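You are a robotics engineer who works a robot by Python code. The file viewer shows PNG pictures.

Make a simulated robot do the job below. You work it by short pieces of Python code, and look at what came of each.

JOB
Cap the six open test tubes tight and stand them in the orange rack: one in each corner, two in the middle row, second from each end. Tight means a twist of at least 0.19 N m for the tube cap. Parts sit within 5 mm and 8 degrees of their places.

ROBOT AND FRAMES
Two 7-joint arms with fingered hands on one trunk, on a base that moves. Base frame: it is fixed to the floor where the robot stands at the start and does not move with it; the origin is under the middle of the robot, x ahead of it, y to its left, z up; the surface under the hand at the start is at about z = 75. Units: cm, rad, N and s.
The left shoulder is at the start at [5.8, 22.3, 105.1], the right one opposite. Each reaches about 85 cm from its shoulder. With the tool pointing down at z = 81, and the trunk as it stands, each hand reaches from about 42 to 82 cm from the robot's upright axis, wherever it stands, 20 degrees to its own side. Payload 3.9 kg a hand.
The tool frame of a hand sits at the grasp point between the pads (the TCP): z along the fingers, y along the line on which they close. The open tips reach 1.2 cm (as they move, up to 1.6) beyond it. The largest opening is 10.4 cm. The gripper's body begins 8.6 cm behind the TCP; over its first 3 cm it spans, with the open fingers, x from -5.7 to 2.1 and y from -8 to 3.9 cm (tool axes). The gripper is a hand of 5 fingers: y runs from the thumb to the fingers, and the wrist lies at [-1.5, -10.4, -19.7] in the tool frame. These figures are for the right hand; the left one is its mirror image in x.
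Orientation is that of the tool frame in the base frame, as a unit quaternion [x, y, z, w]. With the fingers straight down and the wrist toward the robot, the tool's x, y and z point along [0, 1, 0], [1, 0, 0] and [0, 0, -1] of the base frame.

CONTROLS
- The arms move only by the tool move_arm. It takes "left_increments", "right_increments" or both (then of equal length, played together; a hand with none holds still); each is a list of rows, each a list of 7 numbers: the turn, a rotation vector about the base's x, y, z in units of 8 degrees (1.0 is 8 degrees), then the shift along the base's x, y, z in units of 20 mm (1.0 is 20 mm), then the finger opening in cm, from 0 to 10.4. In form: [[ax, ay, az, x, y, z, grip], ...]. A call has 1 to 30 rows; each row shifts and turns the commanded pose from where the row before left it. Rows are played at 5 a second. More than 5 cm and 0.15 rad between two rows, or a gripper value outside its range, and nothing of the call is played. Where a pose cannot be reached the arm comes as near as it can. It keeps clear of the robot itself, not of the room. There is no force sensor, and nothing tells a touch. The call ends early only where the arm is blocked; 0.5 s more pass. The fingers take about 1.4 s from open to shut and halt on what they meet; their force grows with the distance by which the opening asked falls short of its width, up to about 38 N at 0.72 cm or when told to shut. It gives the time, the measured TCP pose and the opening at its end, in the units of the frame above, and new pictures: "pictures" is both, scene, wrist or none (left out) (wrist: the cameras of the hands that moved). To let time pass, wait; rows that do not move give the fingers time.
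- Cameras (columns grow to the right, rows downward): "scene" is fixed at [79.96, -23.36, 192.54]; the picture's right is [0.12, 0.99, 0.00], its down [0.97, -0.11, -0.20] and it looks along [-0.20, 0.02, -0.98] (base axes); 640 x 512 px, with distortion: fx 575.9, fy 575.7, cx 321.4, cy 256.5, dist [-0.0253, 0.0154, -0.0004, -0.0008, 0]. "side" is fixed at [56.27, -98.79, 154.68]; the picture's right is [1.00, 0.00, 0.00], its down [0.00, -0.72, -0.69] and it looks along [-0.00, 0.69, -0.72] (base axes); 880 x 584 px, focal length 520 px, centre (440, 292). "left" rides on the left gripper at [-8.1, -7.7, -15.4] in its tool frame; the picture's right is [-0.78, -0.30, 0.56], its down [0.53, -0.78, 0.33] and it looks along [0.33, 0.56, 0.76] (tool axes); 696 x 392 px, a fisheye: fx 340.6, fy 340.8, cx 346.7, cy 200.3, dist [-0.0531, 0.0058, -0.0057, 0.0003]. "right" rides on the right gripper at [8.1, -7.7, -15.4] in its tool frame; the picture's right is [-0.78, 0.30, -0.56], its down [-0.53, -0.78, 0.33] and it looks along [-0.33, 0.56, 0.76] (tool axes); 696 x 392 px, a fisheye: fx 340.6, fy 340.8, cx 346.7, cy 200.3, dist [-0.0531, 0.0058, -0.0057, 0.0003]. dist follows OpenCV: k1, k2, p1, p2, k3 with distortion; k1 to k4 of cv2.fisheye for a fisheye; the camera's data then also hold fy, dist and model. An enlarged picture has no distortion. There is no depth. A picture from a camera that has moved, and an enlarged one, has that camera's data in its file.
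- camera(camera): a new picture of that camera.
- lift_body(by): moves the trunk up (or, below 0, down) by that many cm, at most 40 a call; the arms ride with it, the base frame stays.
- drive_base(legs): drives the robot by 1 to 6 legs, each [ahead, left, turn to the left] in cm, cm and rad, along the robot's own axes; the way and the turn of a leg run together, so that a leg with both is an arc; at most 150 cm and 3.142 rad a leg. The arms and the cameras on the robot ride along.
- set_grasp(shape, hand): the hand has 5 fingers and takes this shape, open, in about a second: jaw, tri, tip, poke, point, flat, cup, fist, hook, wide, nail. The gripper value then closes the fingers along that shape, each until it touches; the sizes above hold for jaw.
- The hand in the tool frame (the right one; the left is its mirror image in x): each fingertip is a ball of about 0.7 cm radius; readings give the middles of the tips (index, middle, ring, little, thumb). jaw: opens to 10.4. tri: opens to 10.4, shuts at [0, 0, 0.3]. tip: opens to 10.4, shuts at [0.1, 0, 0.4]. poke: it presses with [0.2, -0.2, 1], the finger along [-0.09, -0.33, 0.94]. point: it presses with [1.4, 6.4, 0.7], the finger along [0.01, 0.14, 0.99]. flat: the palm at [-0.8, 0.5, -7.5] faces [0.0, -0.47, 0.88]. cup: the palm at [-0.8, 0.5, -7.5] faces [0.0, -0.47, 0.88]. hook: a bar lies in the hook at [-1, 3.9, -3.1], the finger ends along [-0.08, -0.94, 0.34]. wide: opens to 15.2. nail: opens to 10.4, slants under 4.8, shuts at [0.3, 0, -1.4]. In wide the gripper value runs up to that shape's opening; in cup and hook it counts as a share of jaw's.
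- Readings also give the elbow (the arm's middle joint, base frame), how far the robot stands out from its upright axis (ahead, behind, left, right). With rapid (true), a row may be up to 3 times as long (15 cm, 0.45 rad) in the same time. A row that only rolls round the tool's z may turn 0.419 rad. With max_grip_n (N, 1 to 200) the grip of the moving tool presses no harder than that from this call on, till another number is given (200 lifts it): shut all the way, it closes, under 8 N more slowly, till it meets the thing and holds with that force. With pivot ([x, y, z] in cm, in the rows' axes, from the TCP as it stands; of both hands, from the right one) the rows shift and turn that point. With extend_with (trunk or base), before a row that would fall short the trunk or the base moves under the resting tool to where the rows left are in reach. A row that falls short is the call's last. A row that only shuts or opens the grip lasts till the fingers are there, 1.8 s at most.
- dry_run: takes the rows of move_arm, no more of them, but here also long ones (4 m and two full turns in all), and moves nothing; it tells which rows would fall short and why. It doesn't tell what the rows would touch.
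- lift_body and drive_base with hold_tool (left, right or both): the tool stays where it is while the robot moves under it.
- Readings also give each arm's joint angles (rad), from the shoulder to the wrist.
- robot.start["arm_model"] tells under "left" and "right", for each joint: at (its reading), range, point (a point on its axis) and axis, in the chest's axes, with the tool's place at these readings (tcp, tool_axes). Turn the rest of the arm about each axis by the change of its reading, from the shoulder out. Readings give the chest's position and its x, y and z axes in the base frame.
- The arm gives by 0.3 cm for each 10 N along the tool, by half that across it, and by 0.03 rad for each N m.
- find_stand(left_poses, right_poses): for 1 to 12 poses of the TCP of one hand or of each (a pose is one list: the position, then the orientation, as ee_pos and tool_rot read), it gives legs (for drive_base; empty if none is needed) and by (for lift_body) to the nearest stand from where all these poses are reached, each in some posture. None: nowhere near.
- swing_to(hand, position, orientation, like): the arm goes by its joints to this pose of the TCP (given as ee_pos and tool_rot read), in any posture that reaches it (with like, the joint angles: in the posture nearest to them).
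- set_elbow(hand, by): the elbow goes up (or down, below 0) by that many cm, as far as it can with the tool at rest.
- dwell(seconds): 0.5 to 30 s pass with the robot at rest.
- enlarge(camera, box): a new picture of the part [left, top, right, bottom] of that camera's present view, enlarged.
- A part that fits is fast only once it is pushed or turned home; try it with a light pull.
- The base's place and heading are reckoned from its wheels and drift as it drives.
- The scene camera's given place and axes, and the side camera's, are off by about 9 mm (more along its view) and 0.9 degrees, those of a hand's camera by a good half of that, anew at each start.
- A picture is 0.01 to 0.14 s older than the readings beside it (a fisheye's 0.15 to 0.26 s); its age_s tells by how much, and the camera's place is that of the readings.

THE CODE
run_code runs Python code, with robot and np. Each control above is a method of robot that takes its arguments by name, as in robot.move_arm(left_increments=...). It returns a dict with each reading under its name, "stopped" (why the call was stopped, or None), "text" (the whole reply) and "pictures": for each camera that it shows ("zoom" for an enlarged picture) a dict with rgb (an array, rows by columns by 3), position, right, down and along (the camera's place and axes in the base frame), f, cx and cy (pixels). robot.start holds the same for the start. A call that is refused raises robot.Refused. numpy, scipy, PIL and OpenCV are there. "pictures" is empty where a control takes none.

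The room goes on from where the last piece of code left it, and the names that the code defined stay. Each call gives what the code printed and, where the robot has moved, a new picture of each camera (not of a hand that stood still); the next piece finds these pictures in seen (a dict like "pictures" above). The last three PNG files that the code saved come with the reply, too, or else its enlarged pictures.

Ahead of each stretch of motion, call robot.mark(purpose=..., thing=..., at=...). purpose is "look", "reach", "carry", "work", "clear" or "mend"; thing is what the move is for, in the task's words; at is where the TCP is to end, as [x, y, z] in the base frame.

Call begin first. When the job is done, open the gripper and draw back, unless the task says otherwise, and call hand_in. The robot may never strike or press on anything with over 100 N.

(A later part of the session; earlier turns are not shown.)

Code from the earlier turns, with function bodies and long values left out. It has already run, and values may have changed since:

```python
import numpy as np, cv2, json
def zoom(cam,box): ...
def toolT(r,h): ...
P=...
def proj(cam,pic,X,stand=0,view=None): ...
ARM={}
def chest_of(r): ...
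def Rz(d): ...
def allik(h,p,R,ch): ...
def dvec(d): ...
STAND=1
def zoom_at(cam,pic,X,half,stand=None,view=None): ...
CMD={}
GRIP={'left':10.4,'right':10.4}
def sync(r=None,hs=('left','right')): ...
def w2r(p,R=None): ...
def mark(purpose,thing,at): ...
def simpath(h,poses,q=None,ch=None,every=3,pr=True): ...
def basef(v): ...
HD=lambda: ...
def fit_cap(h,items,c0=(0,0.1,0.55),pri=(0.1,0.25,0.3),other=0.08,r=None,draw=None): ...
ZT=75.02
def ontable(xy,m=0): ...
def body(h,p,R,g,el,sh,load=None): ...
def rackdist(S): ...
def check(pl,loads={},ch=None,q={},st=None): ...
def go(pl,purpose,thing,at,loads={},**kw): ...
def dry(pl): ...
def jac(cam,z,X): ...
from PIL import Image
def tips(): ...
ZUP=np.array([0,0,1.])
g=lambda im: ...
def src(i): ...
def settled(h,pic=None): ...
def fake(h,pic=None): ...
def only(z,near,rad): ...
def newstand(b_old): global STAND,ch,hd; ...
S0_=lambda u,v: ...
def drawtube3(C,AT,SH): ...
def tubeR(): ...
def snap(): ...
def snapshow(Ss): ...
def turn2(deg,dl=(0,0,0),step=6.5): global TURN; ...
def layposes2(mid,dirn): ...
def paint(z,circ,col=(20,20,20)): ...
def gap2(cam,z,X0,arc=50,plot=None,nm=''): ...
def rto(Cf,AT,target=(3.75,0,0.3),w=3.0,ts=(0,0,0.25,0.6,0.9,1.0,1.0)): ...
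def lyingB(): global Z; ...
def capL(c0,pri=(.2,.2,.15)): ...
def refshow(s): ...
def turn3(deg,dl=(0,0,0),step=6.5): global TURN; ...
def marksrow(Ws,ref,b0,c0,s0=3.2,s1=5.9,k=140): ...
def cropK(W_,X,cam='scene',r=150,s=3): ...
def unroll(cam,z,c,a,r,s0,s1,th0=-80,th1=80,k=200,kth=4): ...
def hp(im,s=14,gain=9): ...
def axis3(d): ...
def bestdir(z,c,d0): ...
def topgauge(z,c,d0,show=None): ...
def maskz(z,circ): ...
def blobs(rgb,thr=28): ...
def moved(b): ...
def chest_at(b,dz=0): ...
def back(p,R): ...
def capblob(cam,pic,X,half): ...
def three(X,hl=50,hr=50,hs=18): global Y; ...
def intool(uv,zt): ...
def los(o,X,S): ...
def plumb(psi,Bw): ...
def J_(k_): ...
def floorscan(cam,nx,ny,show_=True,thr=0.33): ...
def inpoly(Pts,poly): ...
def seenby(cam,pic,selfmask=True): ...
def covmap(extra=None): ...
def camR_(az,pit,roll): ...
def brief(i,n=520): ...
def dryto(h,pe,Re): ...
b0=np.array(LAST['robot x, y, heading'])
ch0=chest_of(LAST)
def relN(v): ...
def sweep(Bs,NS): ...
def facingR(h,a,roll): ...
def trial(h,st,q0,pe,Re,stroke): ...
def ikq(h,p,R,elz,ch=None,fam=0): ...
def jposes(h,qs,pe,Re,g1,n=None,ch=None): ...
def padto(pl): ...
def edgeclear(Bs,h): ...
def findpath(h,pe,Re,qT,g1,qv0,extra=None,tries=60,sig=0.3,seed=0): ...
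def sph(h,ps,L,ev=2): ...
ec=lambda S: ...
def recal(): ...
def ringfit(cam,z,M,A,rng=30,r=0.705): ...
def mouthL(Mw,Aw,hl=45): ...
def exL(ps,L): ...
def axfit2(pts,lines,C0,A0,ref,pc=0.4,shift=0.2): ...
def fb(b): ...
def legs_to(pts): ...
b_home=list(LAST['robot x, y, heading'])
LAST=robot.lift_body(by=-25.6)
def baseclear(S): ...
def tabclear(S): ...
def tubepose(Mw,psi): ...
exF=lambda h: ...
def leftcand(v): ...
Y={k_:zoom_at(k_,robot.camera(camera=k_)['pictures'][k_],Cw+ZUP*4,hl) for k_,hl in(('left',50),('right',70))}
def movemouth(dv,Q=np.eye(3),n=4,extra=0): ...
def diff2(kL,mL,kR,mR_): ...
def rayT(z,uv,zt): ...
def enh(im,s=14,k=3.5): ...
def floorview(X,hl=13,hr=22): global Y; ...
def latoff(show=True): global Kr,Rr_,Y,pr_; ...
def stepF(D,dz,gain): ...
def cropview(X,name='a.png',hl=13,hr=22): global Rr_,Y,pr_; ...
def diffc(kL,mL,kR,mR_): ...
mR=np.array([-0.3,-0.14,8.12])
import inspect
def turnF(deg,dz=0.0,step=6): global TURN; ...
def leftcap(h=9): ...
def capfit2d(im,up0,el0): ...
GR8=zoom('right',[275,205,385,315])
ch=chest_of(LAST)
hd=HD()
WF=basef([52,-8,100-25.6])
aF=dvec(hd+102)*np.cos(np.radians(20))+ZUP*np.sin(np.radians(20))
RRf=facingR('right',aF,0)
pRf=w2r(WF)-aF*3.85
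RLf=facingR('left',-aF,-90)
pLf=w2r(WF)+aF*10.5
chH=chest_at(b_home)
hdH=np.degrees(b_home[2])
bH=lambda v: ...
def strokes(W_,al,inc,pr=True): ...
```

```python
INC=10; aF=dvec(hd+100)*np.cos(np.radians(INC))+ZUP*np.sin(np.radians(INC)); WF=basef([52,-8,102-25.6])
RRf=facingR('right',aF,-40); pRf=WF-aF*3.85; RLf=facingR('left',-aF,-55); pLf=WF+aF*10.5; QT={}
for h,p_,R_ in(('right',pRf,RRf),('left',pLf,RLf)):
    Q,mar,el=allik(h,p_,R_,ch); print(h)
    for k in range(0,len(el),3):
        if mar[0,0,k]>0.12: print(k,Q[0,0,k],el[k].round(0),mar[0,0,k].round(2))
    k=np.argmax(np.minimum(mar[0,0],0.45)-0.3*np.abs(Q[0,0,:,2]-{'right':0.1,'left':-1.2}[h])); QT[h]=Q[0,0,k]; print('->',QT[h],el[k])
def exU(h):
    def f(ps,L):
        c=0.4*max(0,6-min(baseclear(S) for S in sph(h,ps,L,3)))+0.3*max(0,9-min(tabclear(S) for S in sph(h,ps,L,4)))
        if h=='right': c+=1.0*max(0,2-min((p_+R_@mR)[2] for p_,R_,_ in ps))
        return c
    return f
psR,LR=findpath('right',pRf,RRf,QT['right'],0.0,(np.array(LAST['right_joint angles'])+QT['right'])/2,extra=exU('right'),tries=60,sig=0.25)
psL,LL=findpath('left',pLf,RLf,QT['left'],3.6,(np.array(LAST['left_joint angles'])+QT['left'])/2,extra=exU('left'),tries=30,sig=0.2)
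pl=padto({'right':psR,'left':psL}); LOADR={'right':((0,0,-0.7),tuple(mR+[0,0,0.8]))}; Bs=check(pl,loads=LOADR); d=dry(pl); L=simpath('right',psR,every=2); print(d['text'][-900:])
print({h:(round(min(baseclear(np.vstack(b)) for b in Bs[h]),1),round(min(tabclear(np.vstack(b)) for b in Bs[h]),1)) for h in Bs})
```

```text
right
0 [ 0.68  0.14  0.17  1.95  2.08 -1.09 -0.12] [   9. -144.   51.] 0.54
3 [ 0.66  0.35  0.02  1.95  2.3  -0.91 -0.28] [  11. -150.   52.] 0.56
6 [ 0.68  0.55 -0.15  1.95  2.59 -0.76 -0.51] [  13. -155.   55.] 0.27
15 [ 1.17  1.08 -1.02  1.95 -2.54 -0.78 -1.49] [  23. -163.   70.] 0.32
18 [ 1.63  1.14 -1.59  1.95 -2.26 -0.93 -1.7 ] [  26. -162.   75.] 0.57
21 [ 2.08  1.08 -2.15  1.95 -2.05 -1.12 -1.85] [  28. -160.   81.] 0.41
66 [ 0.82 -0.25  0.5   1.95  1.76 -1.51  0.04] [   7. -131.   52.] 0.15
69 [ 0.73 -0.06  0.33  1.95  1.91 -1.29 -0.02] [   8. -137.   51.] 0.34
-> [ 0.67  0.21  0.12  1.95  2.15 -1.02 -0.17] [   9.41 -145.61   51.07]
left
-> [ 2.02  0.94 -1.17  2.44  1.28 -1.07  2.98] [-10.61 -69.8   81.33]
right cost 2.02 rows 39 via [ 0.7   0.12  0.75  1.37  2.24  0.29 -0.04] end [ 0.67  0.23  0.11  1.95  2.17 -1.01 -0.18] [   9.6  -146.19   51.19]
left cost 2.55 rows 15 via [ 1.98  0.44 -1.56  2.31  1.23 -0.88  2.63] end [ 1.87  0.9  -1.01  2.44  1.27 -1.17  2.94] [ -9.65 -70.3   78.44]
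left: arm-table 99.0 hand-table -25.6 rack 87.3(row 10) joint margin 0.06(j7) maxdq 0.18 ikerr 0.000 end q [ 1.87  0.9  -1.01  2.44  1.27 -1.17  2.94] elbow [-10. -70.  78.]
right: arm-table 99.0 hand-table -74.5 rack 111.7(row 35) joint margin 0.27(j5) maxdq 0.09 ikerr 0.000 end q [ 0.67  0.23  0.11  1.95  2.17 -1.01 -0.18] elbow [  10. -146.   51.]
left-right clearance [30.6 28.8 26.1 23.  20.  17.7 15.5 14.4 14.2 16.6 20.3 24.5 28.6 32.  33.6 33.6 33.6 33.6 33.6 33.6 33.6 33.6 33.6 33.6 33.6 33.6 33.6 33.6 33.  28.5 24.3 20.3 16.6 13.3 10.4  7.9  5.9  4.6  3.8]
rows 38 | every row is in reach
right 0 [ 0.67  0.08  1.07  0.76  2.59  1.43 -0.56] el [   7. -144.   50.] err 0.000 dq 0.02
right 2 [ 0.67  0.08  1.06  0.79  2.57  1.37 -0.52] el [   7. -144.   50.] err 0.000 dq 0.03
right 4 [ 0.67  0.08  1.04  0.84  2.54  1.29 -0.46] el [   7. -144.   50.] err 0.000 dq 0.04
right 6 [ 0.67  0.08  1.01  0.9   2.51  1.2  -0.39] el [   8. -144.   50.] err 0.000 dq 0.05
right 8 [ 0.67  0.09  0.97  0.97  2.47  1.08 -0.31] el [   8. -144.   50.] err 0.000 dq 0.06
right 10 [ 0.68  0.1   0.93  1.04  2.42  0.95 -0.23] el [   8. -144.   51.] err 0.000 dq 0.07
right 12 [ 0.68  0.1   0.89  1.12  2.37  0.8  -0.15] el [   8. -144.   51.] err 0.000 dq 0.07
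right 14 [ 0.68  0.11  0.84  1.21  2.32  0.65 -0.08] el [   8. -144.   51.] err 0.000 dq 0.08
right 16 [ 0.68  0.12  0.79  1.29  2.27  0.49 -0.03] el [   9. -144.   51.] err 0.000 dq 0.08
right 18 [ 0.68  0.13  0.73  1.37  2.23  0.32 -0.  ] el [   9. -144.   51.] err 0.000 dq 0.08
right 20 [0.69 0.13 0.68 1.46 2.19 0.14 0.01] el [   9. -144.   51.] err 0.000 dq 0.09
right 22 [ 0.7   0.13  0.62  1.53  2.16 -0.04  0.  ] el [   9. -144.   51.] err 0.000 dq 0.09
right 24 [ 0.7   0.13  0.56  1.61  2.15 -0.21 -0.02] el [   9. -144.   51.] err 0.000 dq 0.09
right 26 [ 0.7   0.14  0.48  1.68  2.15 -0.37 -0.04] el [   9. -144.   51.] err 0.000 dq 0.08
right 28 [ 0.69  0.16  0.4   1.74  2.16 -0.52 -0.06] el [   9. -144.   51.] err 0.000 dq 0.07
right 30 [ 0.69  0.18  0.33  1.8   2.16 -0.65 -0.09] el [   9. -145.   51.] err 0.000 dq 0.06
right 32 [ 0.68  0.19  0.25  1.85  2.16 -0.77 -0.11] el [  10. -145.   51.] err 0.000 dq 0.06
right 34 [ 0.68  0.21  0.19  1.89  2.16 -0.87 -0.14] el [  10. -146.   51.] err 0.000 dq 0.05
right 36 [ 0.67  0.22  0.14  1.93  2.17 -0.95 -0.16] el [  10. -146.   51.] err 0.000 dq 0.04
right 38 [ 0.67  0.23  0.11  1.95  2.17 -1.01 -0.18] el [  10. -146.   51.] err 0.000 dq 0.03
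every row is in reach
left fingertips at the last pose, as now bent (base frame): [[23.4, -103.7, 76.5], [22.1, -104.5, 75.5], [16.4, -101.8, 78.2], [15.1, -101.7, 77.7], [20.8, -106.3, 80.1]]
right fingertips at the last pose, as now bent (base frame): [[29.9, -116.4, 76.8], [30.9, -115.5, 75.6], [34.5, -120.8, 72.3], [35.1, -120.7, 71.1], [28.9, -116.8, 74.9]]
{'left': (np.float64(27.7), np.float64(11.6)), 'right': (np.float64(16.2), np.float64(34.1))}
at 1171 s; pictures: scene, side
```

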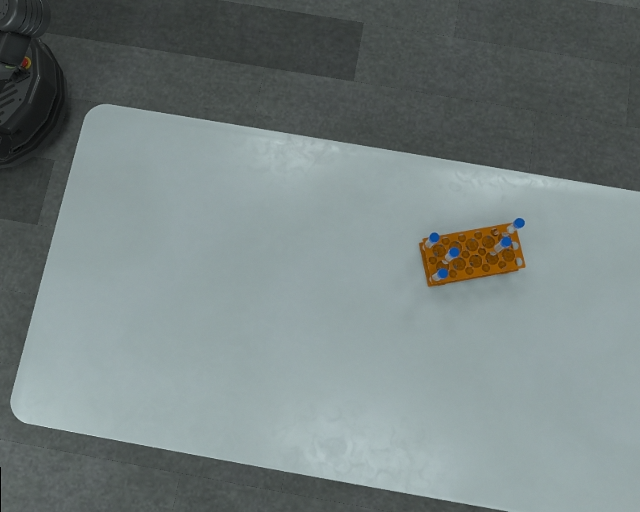

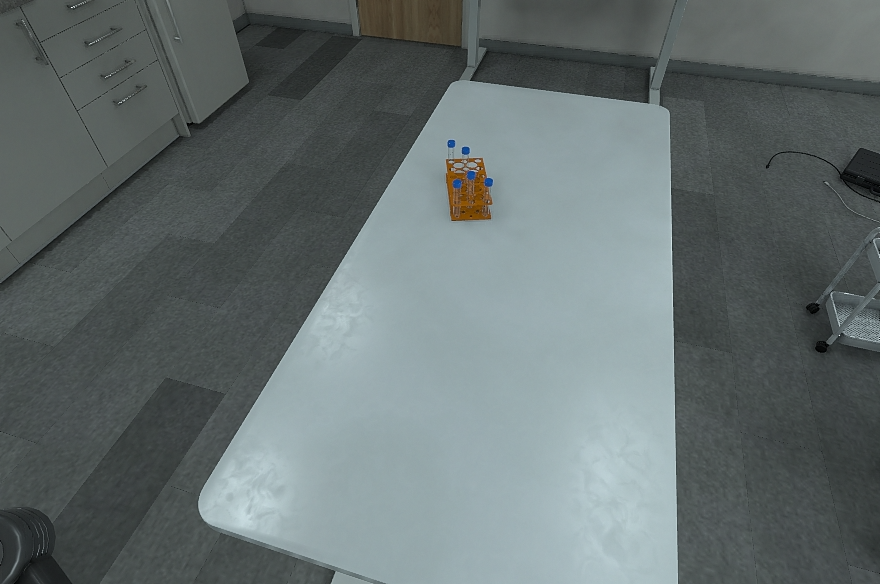

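```python
RLf=facingR('left',-aF,-25); pLf=WF+aF*11.5; Q,mar,el=allik('left',pLf,RLf,ch); k=np.argmax(np.minimum(mar[0,0],0.45)-0.3*np.abs(Q[0,0,:,2]+1.2)); QT['left']=Q[0,0,k]; print(QT['left'],el[k])
psL,LL=findpath('left',pLf,RLf,QT['left'],3.6,(np.array(LAST['left_joint angles'])+QT['left'])/2,extra=exU('left'),tries=30,sig=0.15)
pl=padto({'right':psR,'left':psL}); Bs=check(pl,loads=LOADR); d=dry(pl)
cl={h:(round(min(baseclear(np.vstack(b)) for b in Bs[h]),1),round(min(tabclear(np.vstack(b)) for b in Bs[h]),1)) for h in Bs}; print(cl)
dd=[(np.linalg.norm(np.vstack(l)[:,None,:3]-np.vstack(r_)[None,:,:3],axis=2)-np.vstack(l)[:,None,3]-np.vstack(r_)[None,:,3]).min() for l,r_ in zip(Bs['left'],Bs['right'])]
assert min(dd)>3.5 and all(c[0]>5 and c[1]>9 for c in cl.values()) and 'every row is in reach' in d['text'] and max(l[3] for l in LL[1:])<0.33
go(pl,'carry','test tube',pRf); tips(); print(LAST['stopped'],LAST['right_joint angles'],LAST['left_joint angles'])
GR9=zoom('right',[275,205,385,315]); Image.fromarray(np.hstack([enh(GR8['rgb'],k=2),enh(GR9['rgb'],k=2)])).save('b.png')
assert LAST['stopped'] is None and np.linalg.norm(toolT(LAST,'right')[0]-pRf)<1.0 and LAST['right_joint angles'][5]<0
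mark('carry','test tube',pRf+ZUP*25.6); LAST=robot.lift_body(by=25.6); print(LAST['text']); sync()
```

```text
[ 1.91  1.04 -1.24  2.58  0.74 -0.94  2.83] [-13.92 -69.29  79.48]
left cost 13.57 rows 24 via [ 2.3   0.76 -2.18  2.31  1.5  -1.35  2.22] end [ 2.29  1.05 -1.63  2.46  0.8  -0.71  2.87] [-14.23 -69.25  85.55]
left: arm-table 99.0 hand-table -26.8 rack 87.6(row 0) joint margin 0.05(j4) maxdq 0.22 ikerr 0.098 end q [ 2.29  1.05 -1.63  2.46  0.8  -0.71  2.87] elbow [-14. -69.  86.]
right: arm-table 99.0 hand-table -74.5 rack 111.7(row 35) joint margin 0.27(j5) maxdq 0.09 ikerr 0.000 end q [ 0.67  0.23  0.11  1.95  2.17 -1.01 -0.18] elbow [  10. -146.   51.]
left-right clearance [30.6 31.1 31.8 32.7 33.6 33.6 33.6 33.6 33.6 33.6 33.6 33.6 33.6 33.6 33.6 33.6 33.6 33.6 33.6 33.6 33.6 33.6 33.6 33.6 33.6 33.6 33.6 33.6 33.5 29.  24.7 20.7 17.  13.7 10.8  8.4  6.6  5.4  4.7]
rows 38 | left hand would fall short: row 13, 14, 15, 16, 17, 18, 19, 20, 21, 22, 23, 24, 25, 26, 27, 28, 29, 30 (row 13: joint 4 at its end (1 is at the shoulder); short by 1.1 cm and 0.052 rad; the last pose is in reach with the trunk moved by 5.0 cm; with extend_with the robot looks for a place from which the rows are in reach)
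{'left': (np.float64(26.5), np.float64(12.9)), 'right': (np.float64(16.2), np.float64(34.1))}
Traceback (most recent call last):
  File "code840", line 6, in <module>
    assert min(dd)>3.5 and all(c[0]>5 and c[1]>9 for c in cl.values()) and 'every row is in reach' in d['text'] and max(l[3] for l in LL[1:])<0.33
           ^^^^^^^^^^^^^^^^^^^^^^^^^^^^^^^^^^^^^^^^^^^^^^^^^^^^^^^^^^^^^^^^^^^^^^^^^^^^^^^^^^^^^^^^^^^^^^^^^^^^^^^^^^^^^^^^^^^^^^^^^^^^^^^^^^^^^^^
AssertionError
at 1171 s; pictures: scene, side
```

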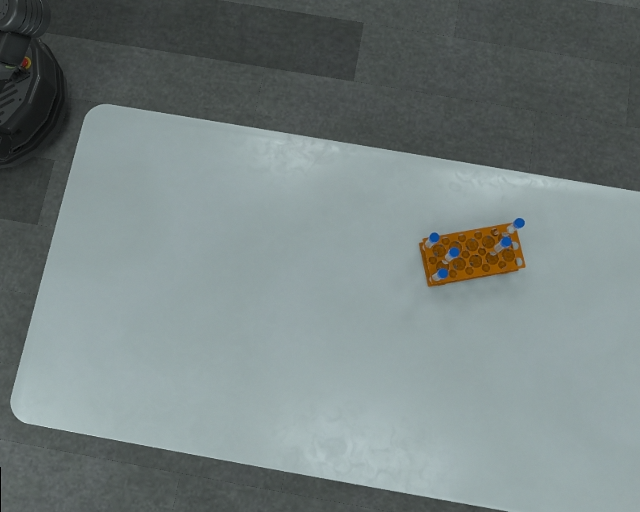

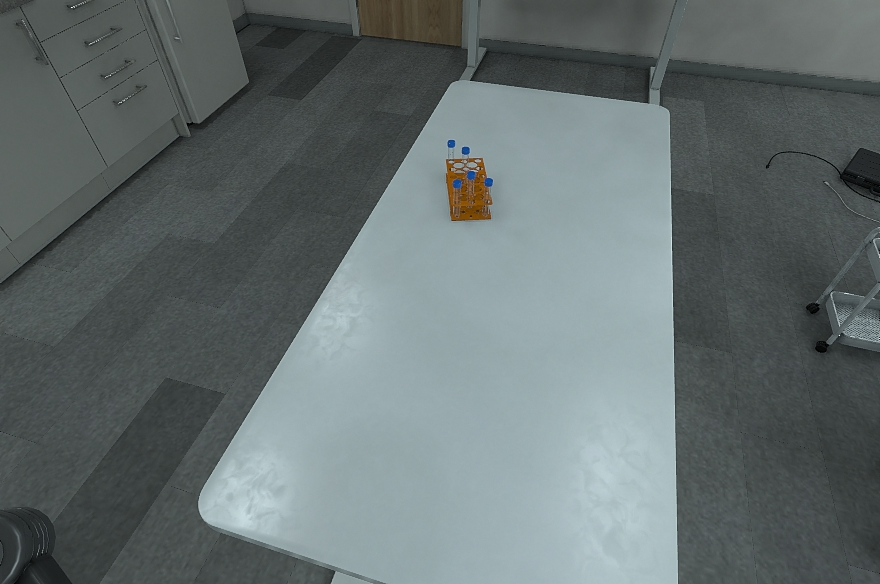

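```python
pl={'right':psR}; Bs=check(pl,loads=LOADR); d=dry(pl)
dd=[(np.linalg.norm(np.vstack(l)[:,None,:3]-np.vstack(r_)[None,:,:3],axis=2)-np.vstack(l)[:,None,3]-np.vstack(r_)[None,:,3]).min() for l,r_ in zip(Bs['left'],Bs['right'])]
assert min(dd)>4 and 'every row is in reach' in d['text']
go(pl,'carry','test tube',pRf); tips(); print(LAST['stopped'],LAST['right_joint angles'],LAST['left_joint angles'])
GR9=zoom('right',[275,205,385,315]); Image.fromarray(np.hstack([enh(GR8['rgb'],k=2),enh(GR9['rgb'],k=2)])).save('b.png')
assert LAST['stopped'] is None and np.linalg.norm(toolT(LAST,'right')[0]-pRf)<1.0 and LAST['right_joint angles'][5]<0
mark('carry','test tube',pRf+ZUP*25.6); LAST=robot.lift_body(by=25.6); print(LAST['text']); sync()
```

```text
right: arm-table 99.0 hand-table -74.5 rack 111.7(row 35) joint margin 0.27(j5) maxdq 0.09 ikerr 0.000 end q [ 0.67  0.23  0.11  1.95  2.17 -1.01 -0.18] elbow [  10. -146.   51.]
left-right clearance [30.6 30.6 30.6 30.6 30.6 30.6 30.6 30.6 30.6 30.7 30.7 30.7 30.8 30.8 30.8 30.9 30.9 30.9 31.  30.9 30.8 30.7 30.6 30.5 30.5 30.6 30.7 30.8 29.1 25.  21.2 17.7 14.5 11.8  9.7  8.1  7.1  6.7  6.1]
rows 38 | every row is in reach
rows 38 | every row is in reach
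right t=1175.6 pos [  59.14 -160.48   50.72] err [ 0.23 -0.21 -0.49] rot err [0. 0. 0.] grip 0.77
right t=1179.8 pos [  29.86 -116.64   75.42] err [ 0.11 -0.16 -0.31] rot err [-0. -0.  0.] grip 0.76
left w 3.52 [[-0.89, 2.47, 0.43], [0.9, 2.5, 0.47], [-0.02, -2.51, 0.25]]
right w 0.76 [[0.88, 0.89, 0.46], [-0.9, 1.09, 0.26], [0.06, -1.11, 0.3]]
None [0.667, 0.251, 0.091, 1.944, 2.192, -0.993, -0.197] [2.334, 0.457, -2.142, 1.944, 1.822, -1.065, 2.033]
time: 1183.6
left_ee_pos: [15.84, -104.55, 77.81]
left_tool_rot: [0.169, 0.902, -0.377, -0.128]
left_grip_width: 3.52
left_shape: tri
left_fingertips: [[-0.89, 2.47, 0.43], [0.9, 2.5, 0.47], [2.51, -0.64, -5.47], [3.67, -0.82, -6.24], [-0.02, -2.51, 0.25]]
left_joint angles: [1.344, 0.386, -1.578, 1.342, 1.506, -1.48, 1.672]
left_elbow: [-7.31, -84.81, 104.88]
right_ee_pos: [30.08, -116.65, 101.08]
right_tool_rot: [0.081, 0.638, 0.561, -0.52]
right_grip_width: 0.88
right_shape: tri
right_fingertips: [[0.89, 0.89, 0.4], [-0.86, 1.19, 0.32], [-2.48, -0.42, -6.68], [-3.79, -0.54, -6.99], [0.05, -1.09, 0.18]]
right_joint angles: [0.536, 0.065, 0.192, 1.314, 2.053, -1.304, -0.398]
right_elbow: [5.34, -142.85, 85.53]
trunk travel left (down, up): [-25.6, 13.5]
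robot x, y, heading: [-22.82, -128.56, 0.445]
stands out: [59.8, 39.0, 39.4, 37.0]
chest position: [-23.53, -129.05, 114.18]
chest axes: [[0.9007, 0.429, -0.0692], [-0.43, 0.9028, 0.0002], [0.0626, 0.0296, 0.9976]]
at 1184 s; pictures: scene, right, left, side, b.png
```

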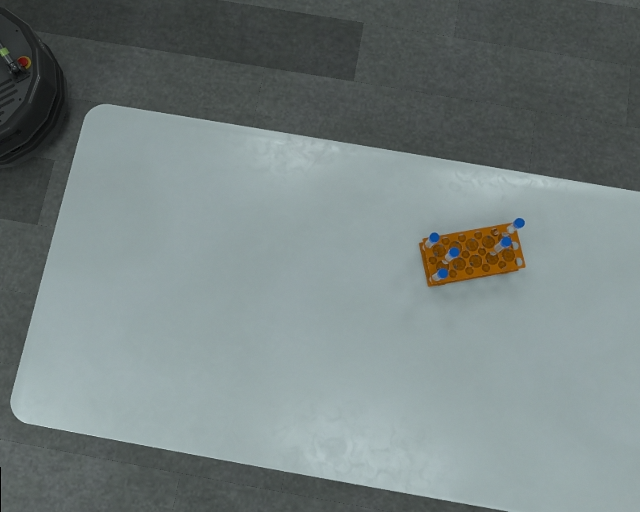

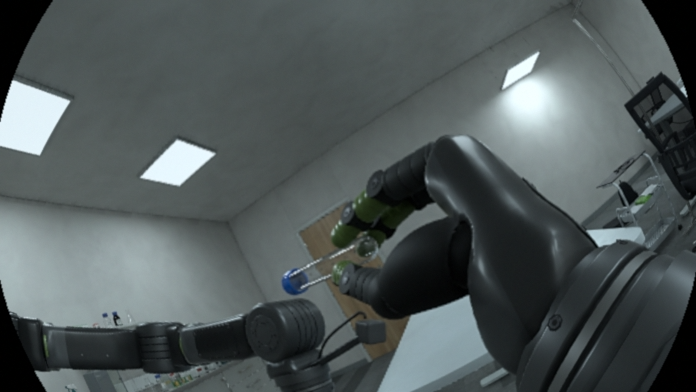

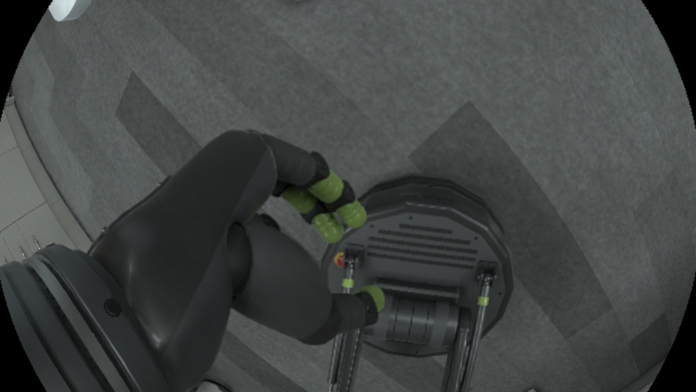

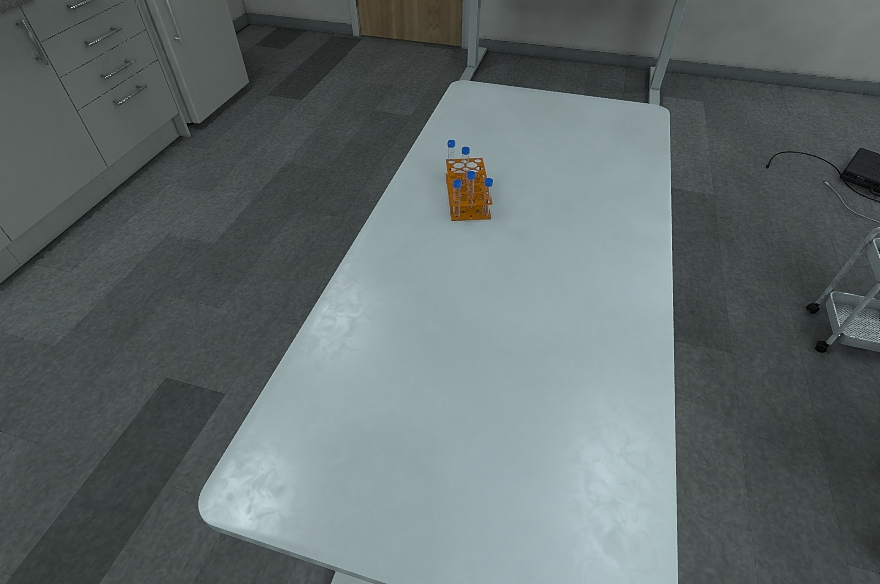

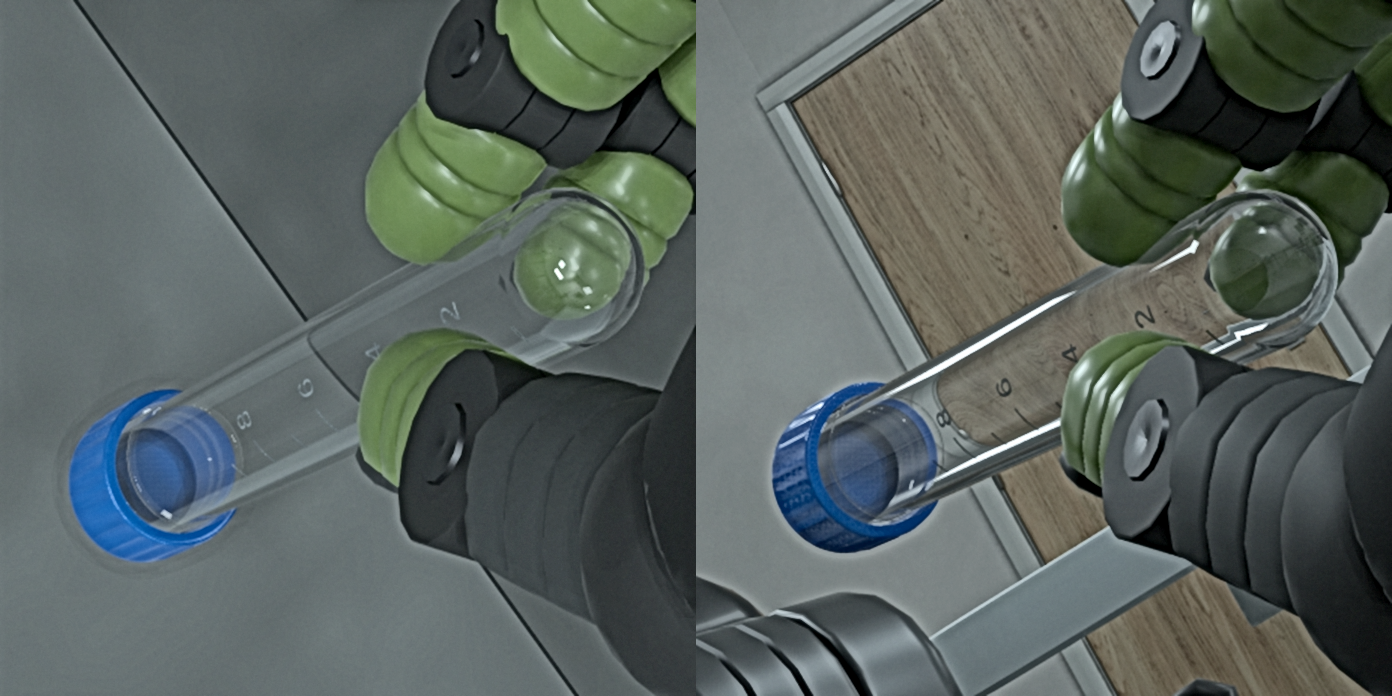

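```python
ch=chest_of(LAST); bxy=np.array(LAST['robot x, y, heading'][:2]); WF=basef([52,-8,102]); RLf=facingR('left',-aF,-95); pLf=WF+aF*10.5
Q,mar,el=allik('left',pLf,RLf,ch); k=np.argmax(np.minimum(mar[0,0],0.45)-0.3*np.abs(Q[0,0,:,2]+0.7)); QT['left']=Q[0,0,k]; print(QT['left'],el[k],mar[0,0,k])
SR=np.vstack(body('right',*CMD['right'],0.0,np.array(LAST['right_elbow']),ch[0]+ch[1]@ARM['right']['pt'][1],LOADR['right']))
def exL2(ps,L):
    d_=min((np.linalg.norm(S[:,None,:3]-SR[None,:,:3],axis=2)-S[:,None,3]-SR[None,:,3]).min() for S in sph('left',ps,L,2)); return 1.0*max(0,3.7-d_)+0.3*max(0,9-min(tabclear(S) for S in sph('left',ps,L,4)))
psL,LL=findpath('left',pLf,RLf,QT['left'],3.6,(np.array(LAST['left_joint angles'])+QT['left'])/2,extra=exL2,tries=40,sig=0.15)
pl={'left':psL}; Bs=check(pl,loads=LOADR); d=dry(pl)
dd=[(np.linalg.norm(np.vstack(l)[:,None,:3]-np.vstack(r_)[None,:,:3],axis=2)-np.vstack(l)[:,None,3]-np.vstack(r_)[None,:,3]).min() for l,r_ in zip(Bs['left'],Bs['right'])]
assert min(dd)>3 and 'every row is in reach' in d['text'] and max(l[3] for l in LL[1:])<0.33
go(pl,'reach','tube cap',pLf); print(LAST['stopped'],LAST['left_joint angles'],LAST['left_elbow'])
assert LAST['stopped'] is None and np.linalg.norm(toolT(LAST,'left')[0]-pLf)<1.0
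b_old=list(LAST['robot x, y, heading']); mark('carry','test tube',np.array([3,-18.3,0])+Rz(-8.5)@[52,-12,101]); LAST=robot.drive_base(legs=legs_to([(-20,-40,5),(3,-18.3,-8.5)])); print(LAST['stopped'],LAST['robot x, y, heading']); newstand(b_old); sync(); tips()
print(P['stand%d'%STAND]); E=recal()
```

```text
[ 1.14  0.54 -0.72  1.74  1.56 -1.51  2.79] [-13.   -81.86 101.33] 0.21483257576184744
left cost 1.84 rows 15 via [ 0.91  0.45 -0.98  1.49  1.39 -1.81  2.16] end [ 1.44  0.72 -1.19  1.74  1.82 -1.18  2.75] [-15.3  -77.97 109.6 ]
left: arm-table 99.0 hand-table -2.3 rack 94.2(row 11) joint margin 0.25(j7) maxdq 0.10 ikerr 0.000 end q [ 1.44  0.72 -1.19  1.74  1.82 -1.18  2.75] elbow [-15. -78. 110.]
left-right clearance [ 6.3  6.7  7.3  8.2  9.4 10.6 11.5 12.1 12.8 13.7 11.2  7.9  4.8  3.6  4. ]
rows 14 | every row is in reach
rows 14 | every row is in reach
left t=1186.8 pos [  21.44 -104.67  103.75] err [-0.12  0.31 -0.07] rot err [ 0. -0. -0.] grip 3.52
None [1.426, 0.721, -1.161, 1.744, 1.813, -1.196, 2.751] [-15.5, -78.12, 108.87]
None [6.14, -19.98, -0.186]
left cmd-read [ 0.37  0.15 -0.17]
right cmd-read [ 0.53  0.2  -0.18]
left w 3.52 [[-0.89, 2.47, 0.43], [0.9, 2.5, 0.47], [-0.02, -2.51, 0.25]]
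right w 0.88 [[0.89, 0.89, 0.4], [-0.86, 1.19, 0.32], [0.05, -1.09, 0.18]]
[0.21 0.18 0.  ]
a unseen
b unseen
c unseen
d unseen
e unseen
[]
at 1193 s; pictures: scene, right, left, side
```

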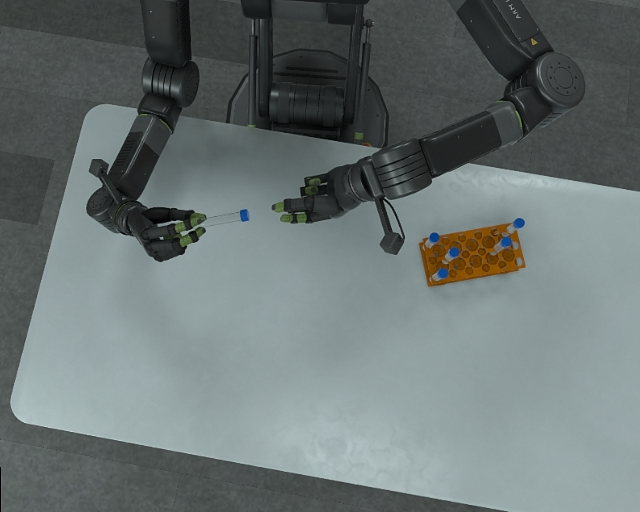

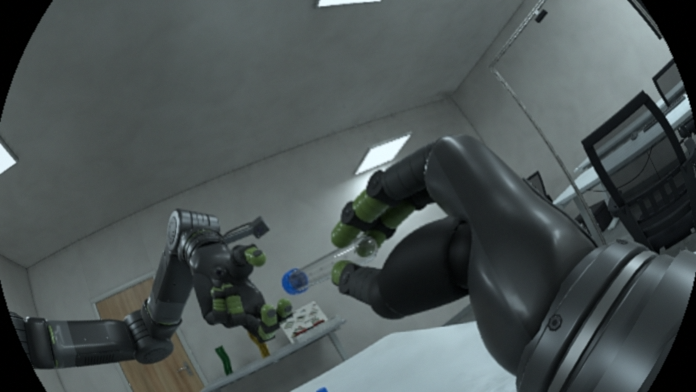

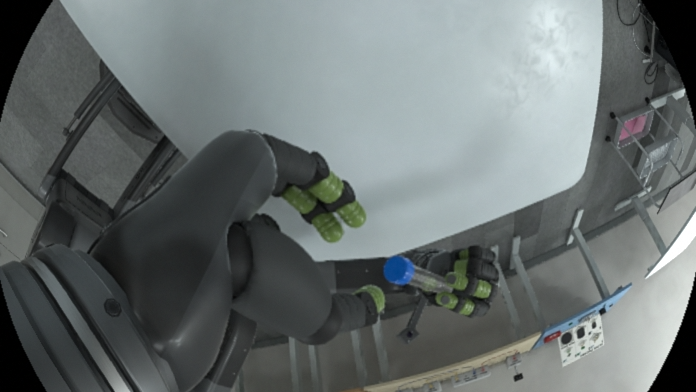

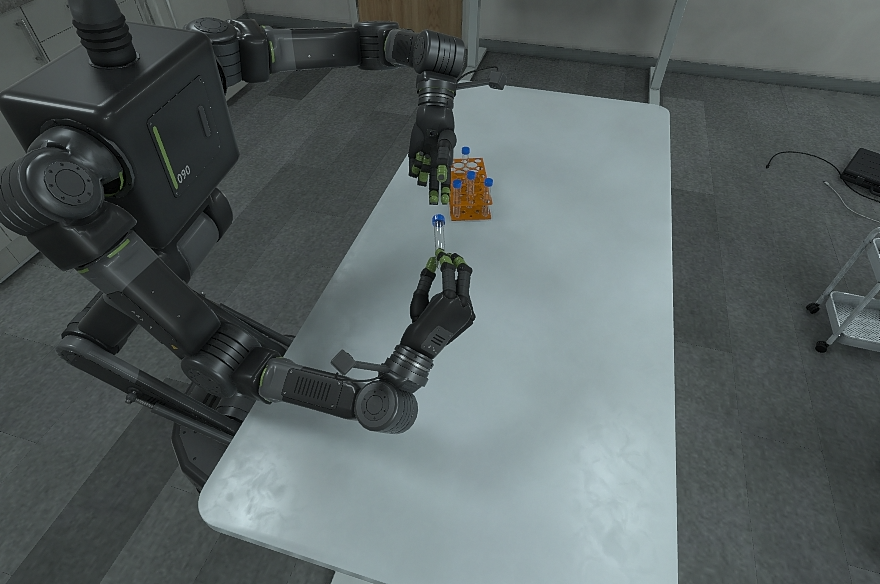

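```python
print({k:v for k,v in P.items() if k.startswith('stand')})
def tipsW():
    o=[]
    for h in('left','right'):
        p,R=settled(h); o.append(p+np.array(LAST[h+'_fingertips'])[[0,1,4]]@R.T)
    return np.vstack(o)
def tipview(hs=60,hd_=50):
    global Y,TW
    TW=tipsW(); X=TW.mean(0); Y={}; ims=[]
    for k_,h_ in(('scene',hs),('side',hd_)):
        z=zoom_at(k_,robot.camera(camera=k_)['pictures'][k_],X,h_); Y[k_]=z; im=g(z['rgb']).copy(); U=proj(k_,z,TW,STAND); sc=np.linalg.norm(jac(k_,z,X),axis=1).mean()
        for u in U: cv2.circle(im,tuple(np.round(u).astype(int)),int(0.7*sc),(255,0,0),1)
        print(k_,im.shape,U.round(0).tolist()); ims.append(cv2.copyMakeBorder(im,0,700-im.shape[0],0,0,cv2.BORDER_CONSTANT))
    Image.fromarray(np.hstack(ims)).save('a.png')
tipview()
```

```text
{'stand1': array([0.1 , 0.04, 0.  ]), 'stand2': array([0.08, 0.06, 0.  ]), 'stand3': array([ 0.2, -0.1,  0. ]), 'stand4': array([ 0.07, -0.51,  0.  ]), 'stand5': array([ 0.07, -0.51,  0.  ]), 'stand6': array([0.21, 0.18, 0.  ]), 'stand7': array([0.21, 0.18, 0.  ]), 'stand8': array([0.21, 0.18, 0.  ])}
scene (512, 640, 3) [[512.0, 261.0], [507.0, 216.0], [484.0, 218.0], [137.0, 274.0], [148.0, 315.0], [148.0, 262.0]]
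side (584, 880, 3) [[467.0, 153.0], [405.0, 150.0], [451.0, 19.0], [439.0, 467.0], [493.0, 498.0], [401.0, 520.0]]
at 1193 s; pictures: a.png
```

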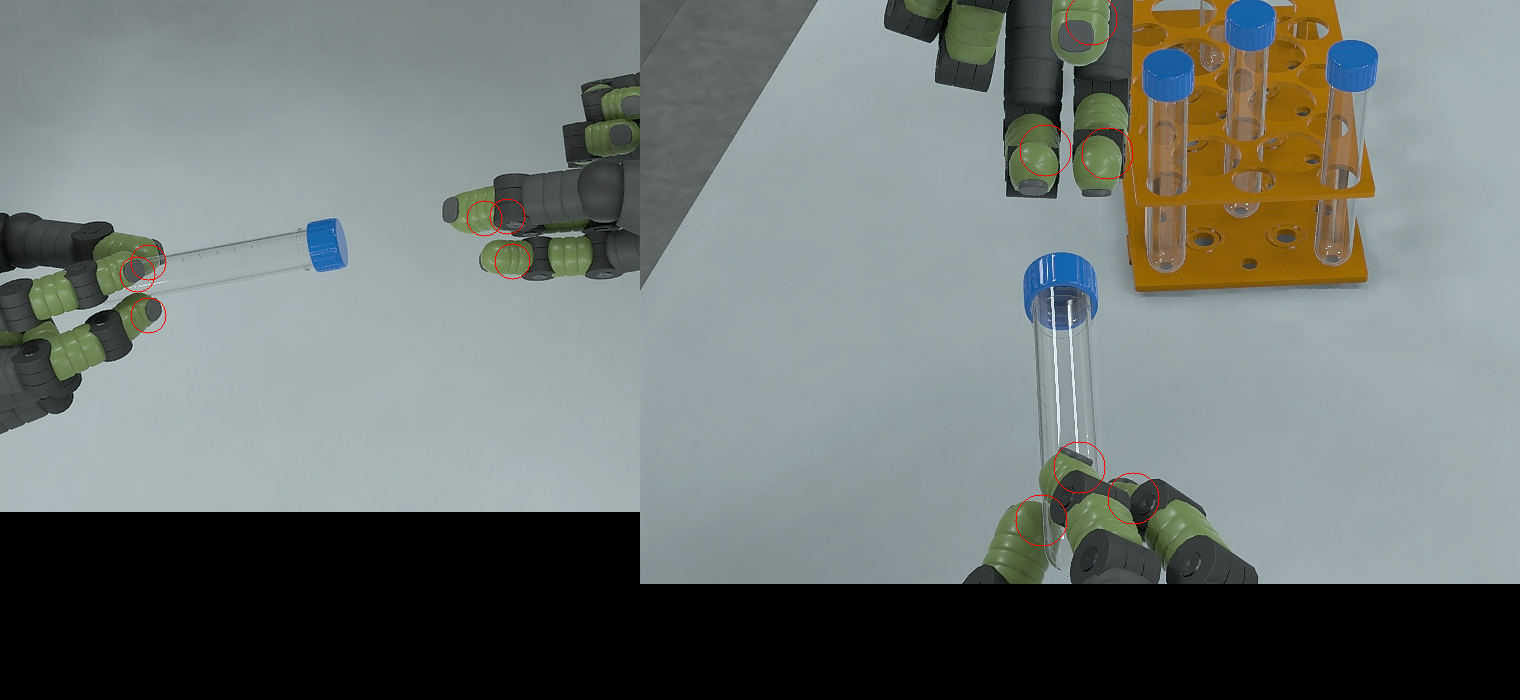

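```python
P['stand%d'%STAND][:2]+=[-0.33,-0.38]
b_old=list(LAST['robot x, y, heading']); mark('carry','test tube',bH([52,-12,101])); LAST=robot.drive_base(legs=legs_to([(b_home[0]+0.2,b_home[1]+0.3,np.degrees(b_home[2]))])); print(LAST['stopped'],LAST['robot x, y, heading']); newstand(b_old); sync(); tips()
tipview(); import shutil; shutil.copy('a.png','b.png'); pr_,Rr_=settled('right'); pl_,Rl_=settled('left')
three(pr_+Rr_@[-0.3,-0.2,7.5],hl=55,hr=70,hs=22)
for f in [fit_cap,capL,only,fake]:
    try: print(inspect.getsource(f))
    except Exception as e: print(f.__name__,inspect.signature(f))
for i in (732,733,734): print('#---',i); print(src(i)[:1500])
```

```text
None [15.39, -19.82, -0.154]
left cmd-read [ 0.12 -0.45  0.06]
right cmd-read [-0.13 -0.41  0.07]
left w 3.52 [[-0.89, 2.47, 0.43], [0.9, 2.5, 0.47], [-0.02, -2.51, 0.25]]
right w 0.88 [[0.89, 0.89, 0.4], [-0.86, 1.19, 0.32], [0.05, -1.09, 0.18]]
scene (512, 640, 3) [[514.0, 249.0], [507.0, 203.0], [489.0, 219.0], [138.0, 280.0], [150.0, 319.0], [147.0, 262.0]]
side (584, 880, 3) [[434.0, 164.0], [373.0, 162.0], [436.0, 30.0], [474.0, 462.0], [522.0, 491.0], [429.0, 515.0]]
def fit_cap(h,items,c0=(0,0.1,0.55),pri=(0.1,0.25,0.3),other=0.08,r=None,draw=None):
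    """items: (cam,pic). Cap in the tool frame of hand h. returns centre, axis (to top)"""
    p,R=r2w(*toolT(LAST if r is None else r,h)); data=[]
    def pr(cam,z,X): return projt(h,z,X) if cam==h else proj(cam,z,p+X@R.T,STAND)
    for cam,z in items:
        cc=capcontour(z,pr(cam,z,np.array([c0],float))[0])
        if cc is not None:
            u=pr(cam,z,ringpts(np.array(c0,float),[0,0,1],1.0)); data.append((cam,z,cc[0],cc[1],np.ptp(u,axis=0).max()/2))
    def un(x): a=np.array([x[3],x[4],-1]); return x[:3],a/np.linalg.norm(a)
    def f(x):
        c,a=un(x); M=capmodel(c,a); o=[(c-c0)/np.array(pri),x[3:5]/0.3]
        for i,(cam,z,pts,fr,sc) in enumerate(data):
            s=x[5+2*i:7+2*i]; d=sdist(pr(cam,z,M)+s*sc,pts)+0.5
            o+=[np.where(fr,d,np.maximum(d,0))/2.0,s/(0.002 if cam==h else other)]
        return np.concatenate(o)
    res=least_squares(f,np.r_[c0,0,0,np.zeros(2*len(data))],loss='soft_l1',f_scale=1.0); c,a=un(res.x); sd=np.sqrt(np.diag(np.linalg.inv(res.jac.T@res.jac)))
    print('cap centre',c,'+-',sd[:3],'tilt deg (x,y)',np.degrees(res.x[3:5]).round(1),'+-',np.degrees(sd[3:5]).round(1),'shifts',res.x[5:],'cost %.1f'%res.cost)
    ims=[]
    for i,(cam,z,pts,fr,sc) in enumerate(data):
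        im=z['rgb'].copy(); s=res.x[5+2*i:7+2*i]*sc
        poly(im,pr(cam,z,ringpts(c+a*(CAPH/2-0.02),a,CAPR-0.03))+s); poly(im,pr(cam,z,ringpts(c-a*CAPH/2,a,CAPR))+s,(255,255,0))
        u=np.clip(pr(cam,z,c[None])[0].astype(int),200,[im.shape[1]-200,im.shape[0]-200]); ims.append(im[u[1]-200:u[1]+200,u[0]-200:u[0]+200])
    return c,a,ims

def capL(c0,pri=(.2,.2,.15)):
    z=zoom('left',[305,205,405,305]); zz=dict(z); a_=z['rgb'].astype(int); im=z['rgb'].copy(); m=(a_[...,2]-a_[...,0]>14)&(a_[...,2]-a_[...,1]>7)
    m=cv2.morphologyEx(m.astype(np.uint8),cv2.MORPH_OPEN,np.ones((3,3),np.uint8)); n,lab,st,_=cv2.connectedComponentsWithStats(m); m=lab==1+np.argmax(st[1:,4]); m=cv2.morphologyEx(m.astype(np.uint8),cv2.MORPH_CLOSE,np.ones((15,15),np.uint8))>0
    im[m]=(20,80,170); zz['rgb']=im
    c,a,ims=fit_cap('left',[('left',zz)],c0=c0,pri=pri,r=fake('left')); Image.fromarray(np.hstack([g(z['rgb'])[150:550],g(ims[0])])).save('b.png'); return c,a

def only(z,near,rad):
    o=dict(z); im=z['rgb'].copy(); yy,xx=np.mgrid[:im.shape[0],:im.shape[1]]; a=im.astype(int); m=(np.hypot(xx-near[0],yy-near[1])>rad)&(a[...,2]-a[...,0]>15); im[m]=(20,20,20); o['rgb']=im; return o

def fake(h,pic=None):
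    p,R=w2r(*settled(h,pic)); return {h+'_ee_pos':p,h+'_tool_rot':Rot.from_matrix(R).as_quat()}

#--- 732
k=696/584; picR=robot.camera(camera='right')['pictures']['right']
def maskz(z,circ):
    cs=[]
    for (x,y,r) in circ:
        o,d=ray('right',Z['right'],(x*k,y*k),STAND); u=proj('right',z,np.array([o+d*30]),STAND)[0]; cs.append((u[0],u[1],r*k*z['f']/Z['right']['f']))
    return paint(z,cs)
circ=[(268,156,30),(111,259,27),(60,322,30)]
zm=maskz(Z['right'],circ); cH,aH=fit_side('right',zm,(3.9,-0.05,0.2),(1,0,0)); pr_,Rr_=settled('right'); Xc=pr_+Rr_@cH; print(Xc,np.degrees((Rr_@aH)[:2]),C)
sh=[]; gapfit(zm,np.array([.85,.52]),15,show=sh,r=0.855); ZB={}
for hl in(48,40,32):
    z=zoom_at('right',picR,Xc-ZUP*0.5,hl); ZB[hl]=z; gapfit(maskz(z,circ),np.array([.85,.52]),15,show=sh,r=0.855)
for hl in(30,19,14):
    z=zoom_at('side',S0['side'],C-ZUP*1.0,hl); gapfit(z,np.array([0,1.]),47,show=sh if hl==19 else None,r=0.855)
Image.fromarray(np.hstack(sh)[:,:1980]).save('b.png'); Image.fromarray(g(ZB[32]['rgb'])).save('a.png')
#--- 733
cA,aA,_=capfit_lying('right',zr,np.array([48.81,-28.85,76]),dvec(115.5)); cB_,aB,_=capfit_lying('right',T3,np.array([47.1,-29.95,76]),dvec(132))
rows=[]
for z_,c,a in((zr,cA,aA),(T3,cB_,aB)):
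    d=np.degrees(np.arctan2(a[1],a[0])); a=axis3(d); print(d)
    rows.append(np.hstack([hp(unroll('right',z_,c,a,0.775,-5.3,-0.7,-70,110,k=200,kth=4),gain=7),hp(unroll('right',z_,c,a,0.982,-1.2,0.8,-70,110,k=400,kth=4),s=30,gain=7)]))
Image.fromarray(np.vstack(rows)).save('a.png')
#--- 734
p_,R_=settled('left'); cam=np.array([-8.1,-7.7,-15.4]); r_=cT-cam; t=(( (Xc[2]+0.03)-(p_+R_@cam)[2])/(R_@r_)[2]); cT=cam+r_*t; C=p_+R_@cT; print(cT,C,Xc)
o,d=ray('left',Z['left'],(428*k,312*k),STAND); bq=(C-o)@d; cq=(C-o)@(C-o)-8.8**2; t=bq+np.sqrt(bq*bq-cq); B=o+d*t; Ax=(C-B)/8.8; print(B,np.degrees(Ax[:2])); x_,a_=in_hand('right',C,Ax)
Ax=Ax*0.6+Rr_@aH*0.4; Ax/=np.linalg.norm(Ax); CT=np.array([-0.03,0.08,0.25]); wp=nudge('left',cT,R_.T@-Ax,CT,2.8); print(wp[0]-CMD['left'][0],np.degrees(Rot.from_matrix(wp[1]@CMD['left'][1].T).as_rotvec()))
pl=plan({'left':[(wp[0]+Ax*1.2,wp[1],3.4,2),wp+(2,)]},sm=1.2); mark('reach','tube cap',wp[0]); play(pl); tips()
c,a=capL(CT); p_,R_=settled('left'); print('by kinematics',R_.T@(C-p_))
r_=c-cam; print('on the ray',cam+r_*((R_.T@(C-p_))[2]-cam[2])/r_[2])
at 1195 s; pictures: scene, right, left, side, b.png, a.png
```

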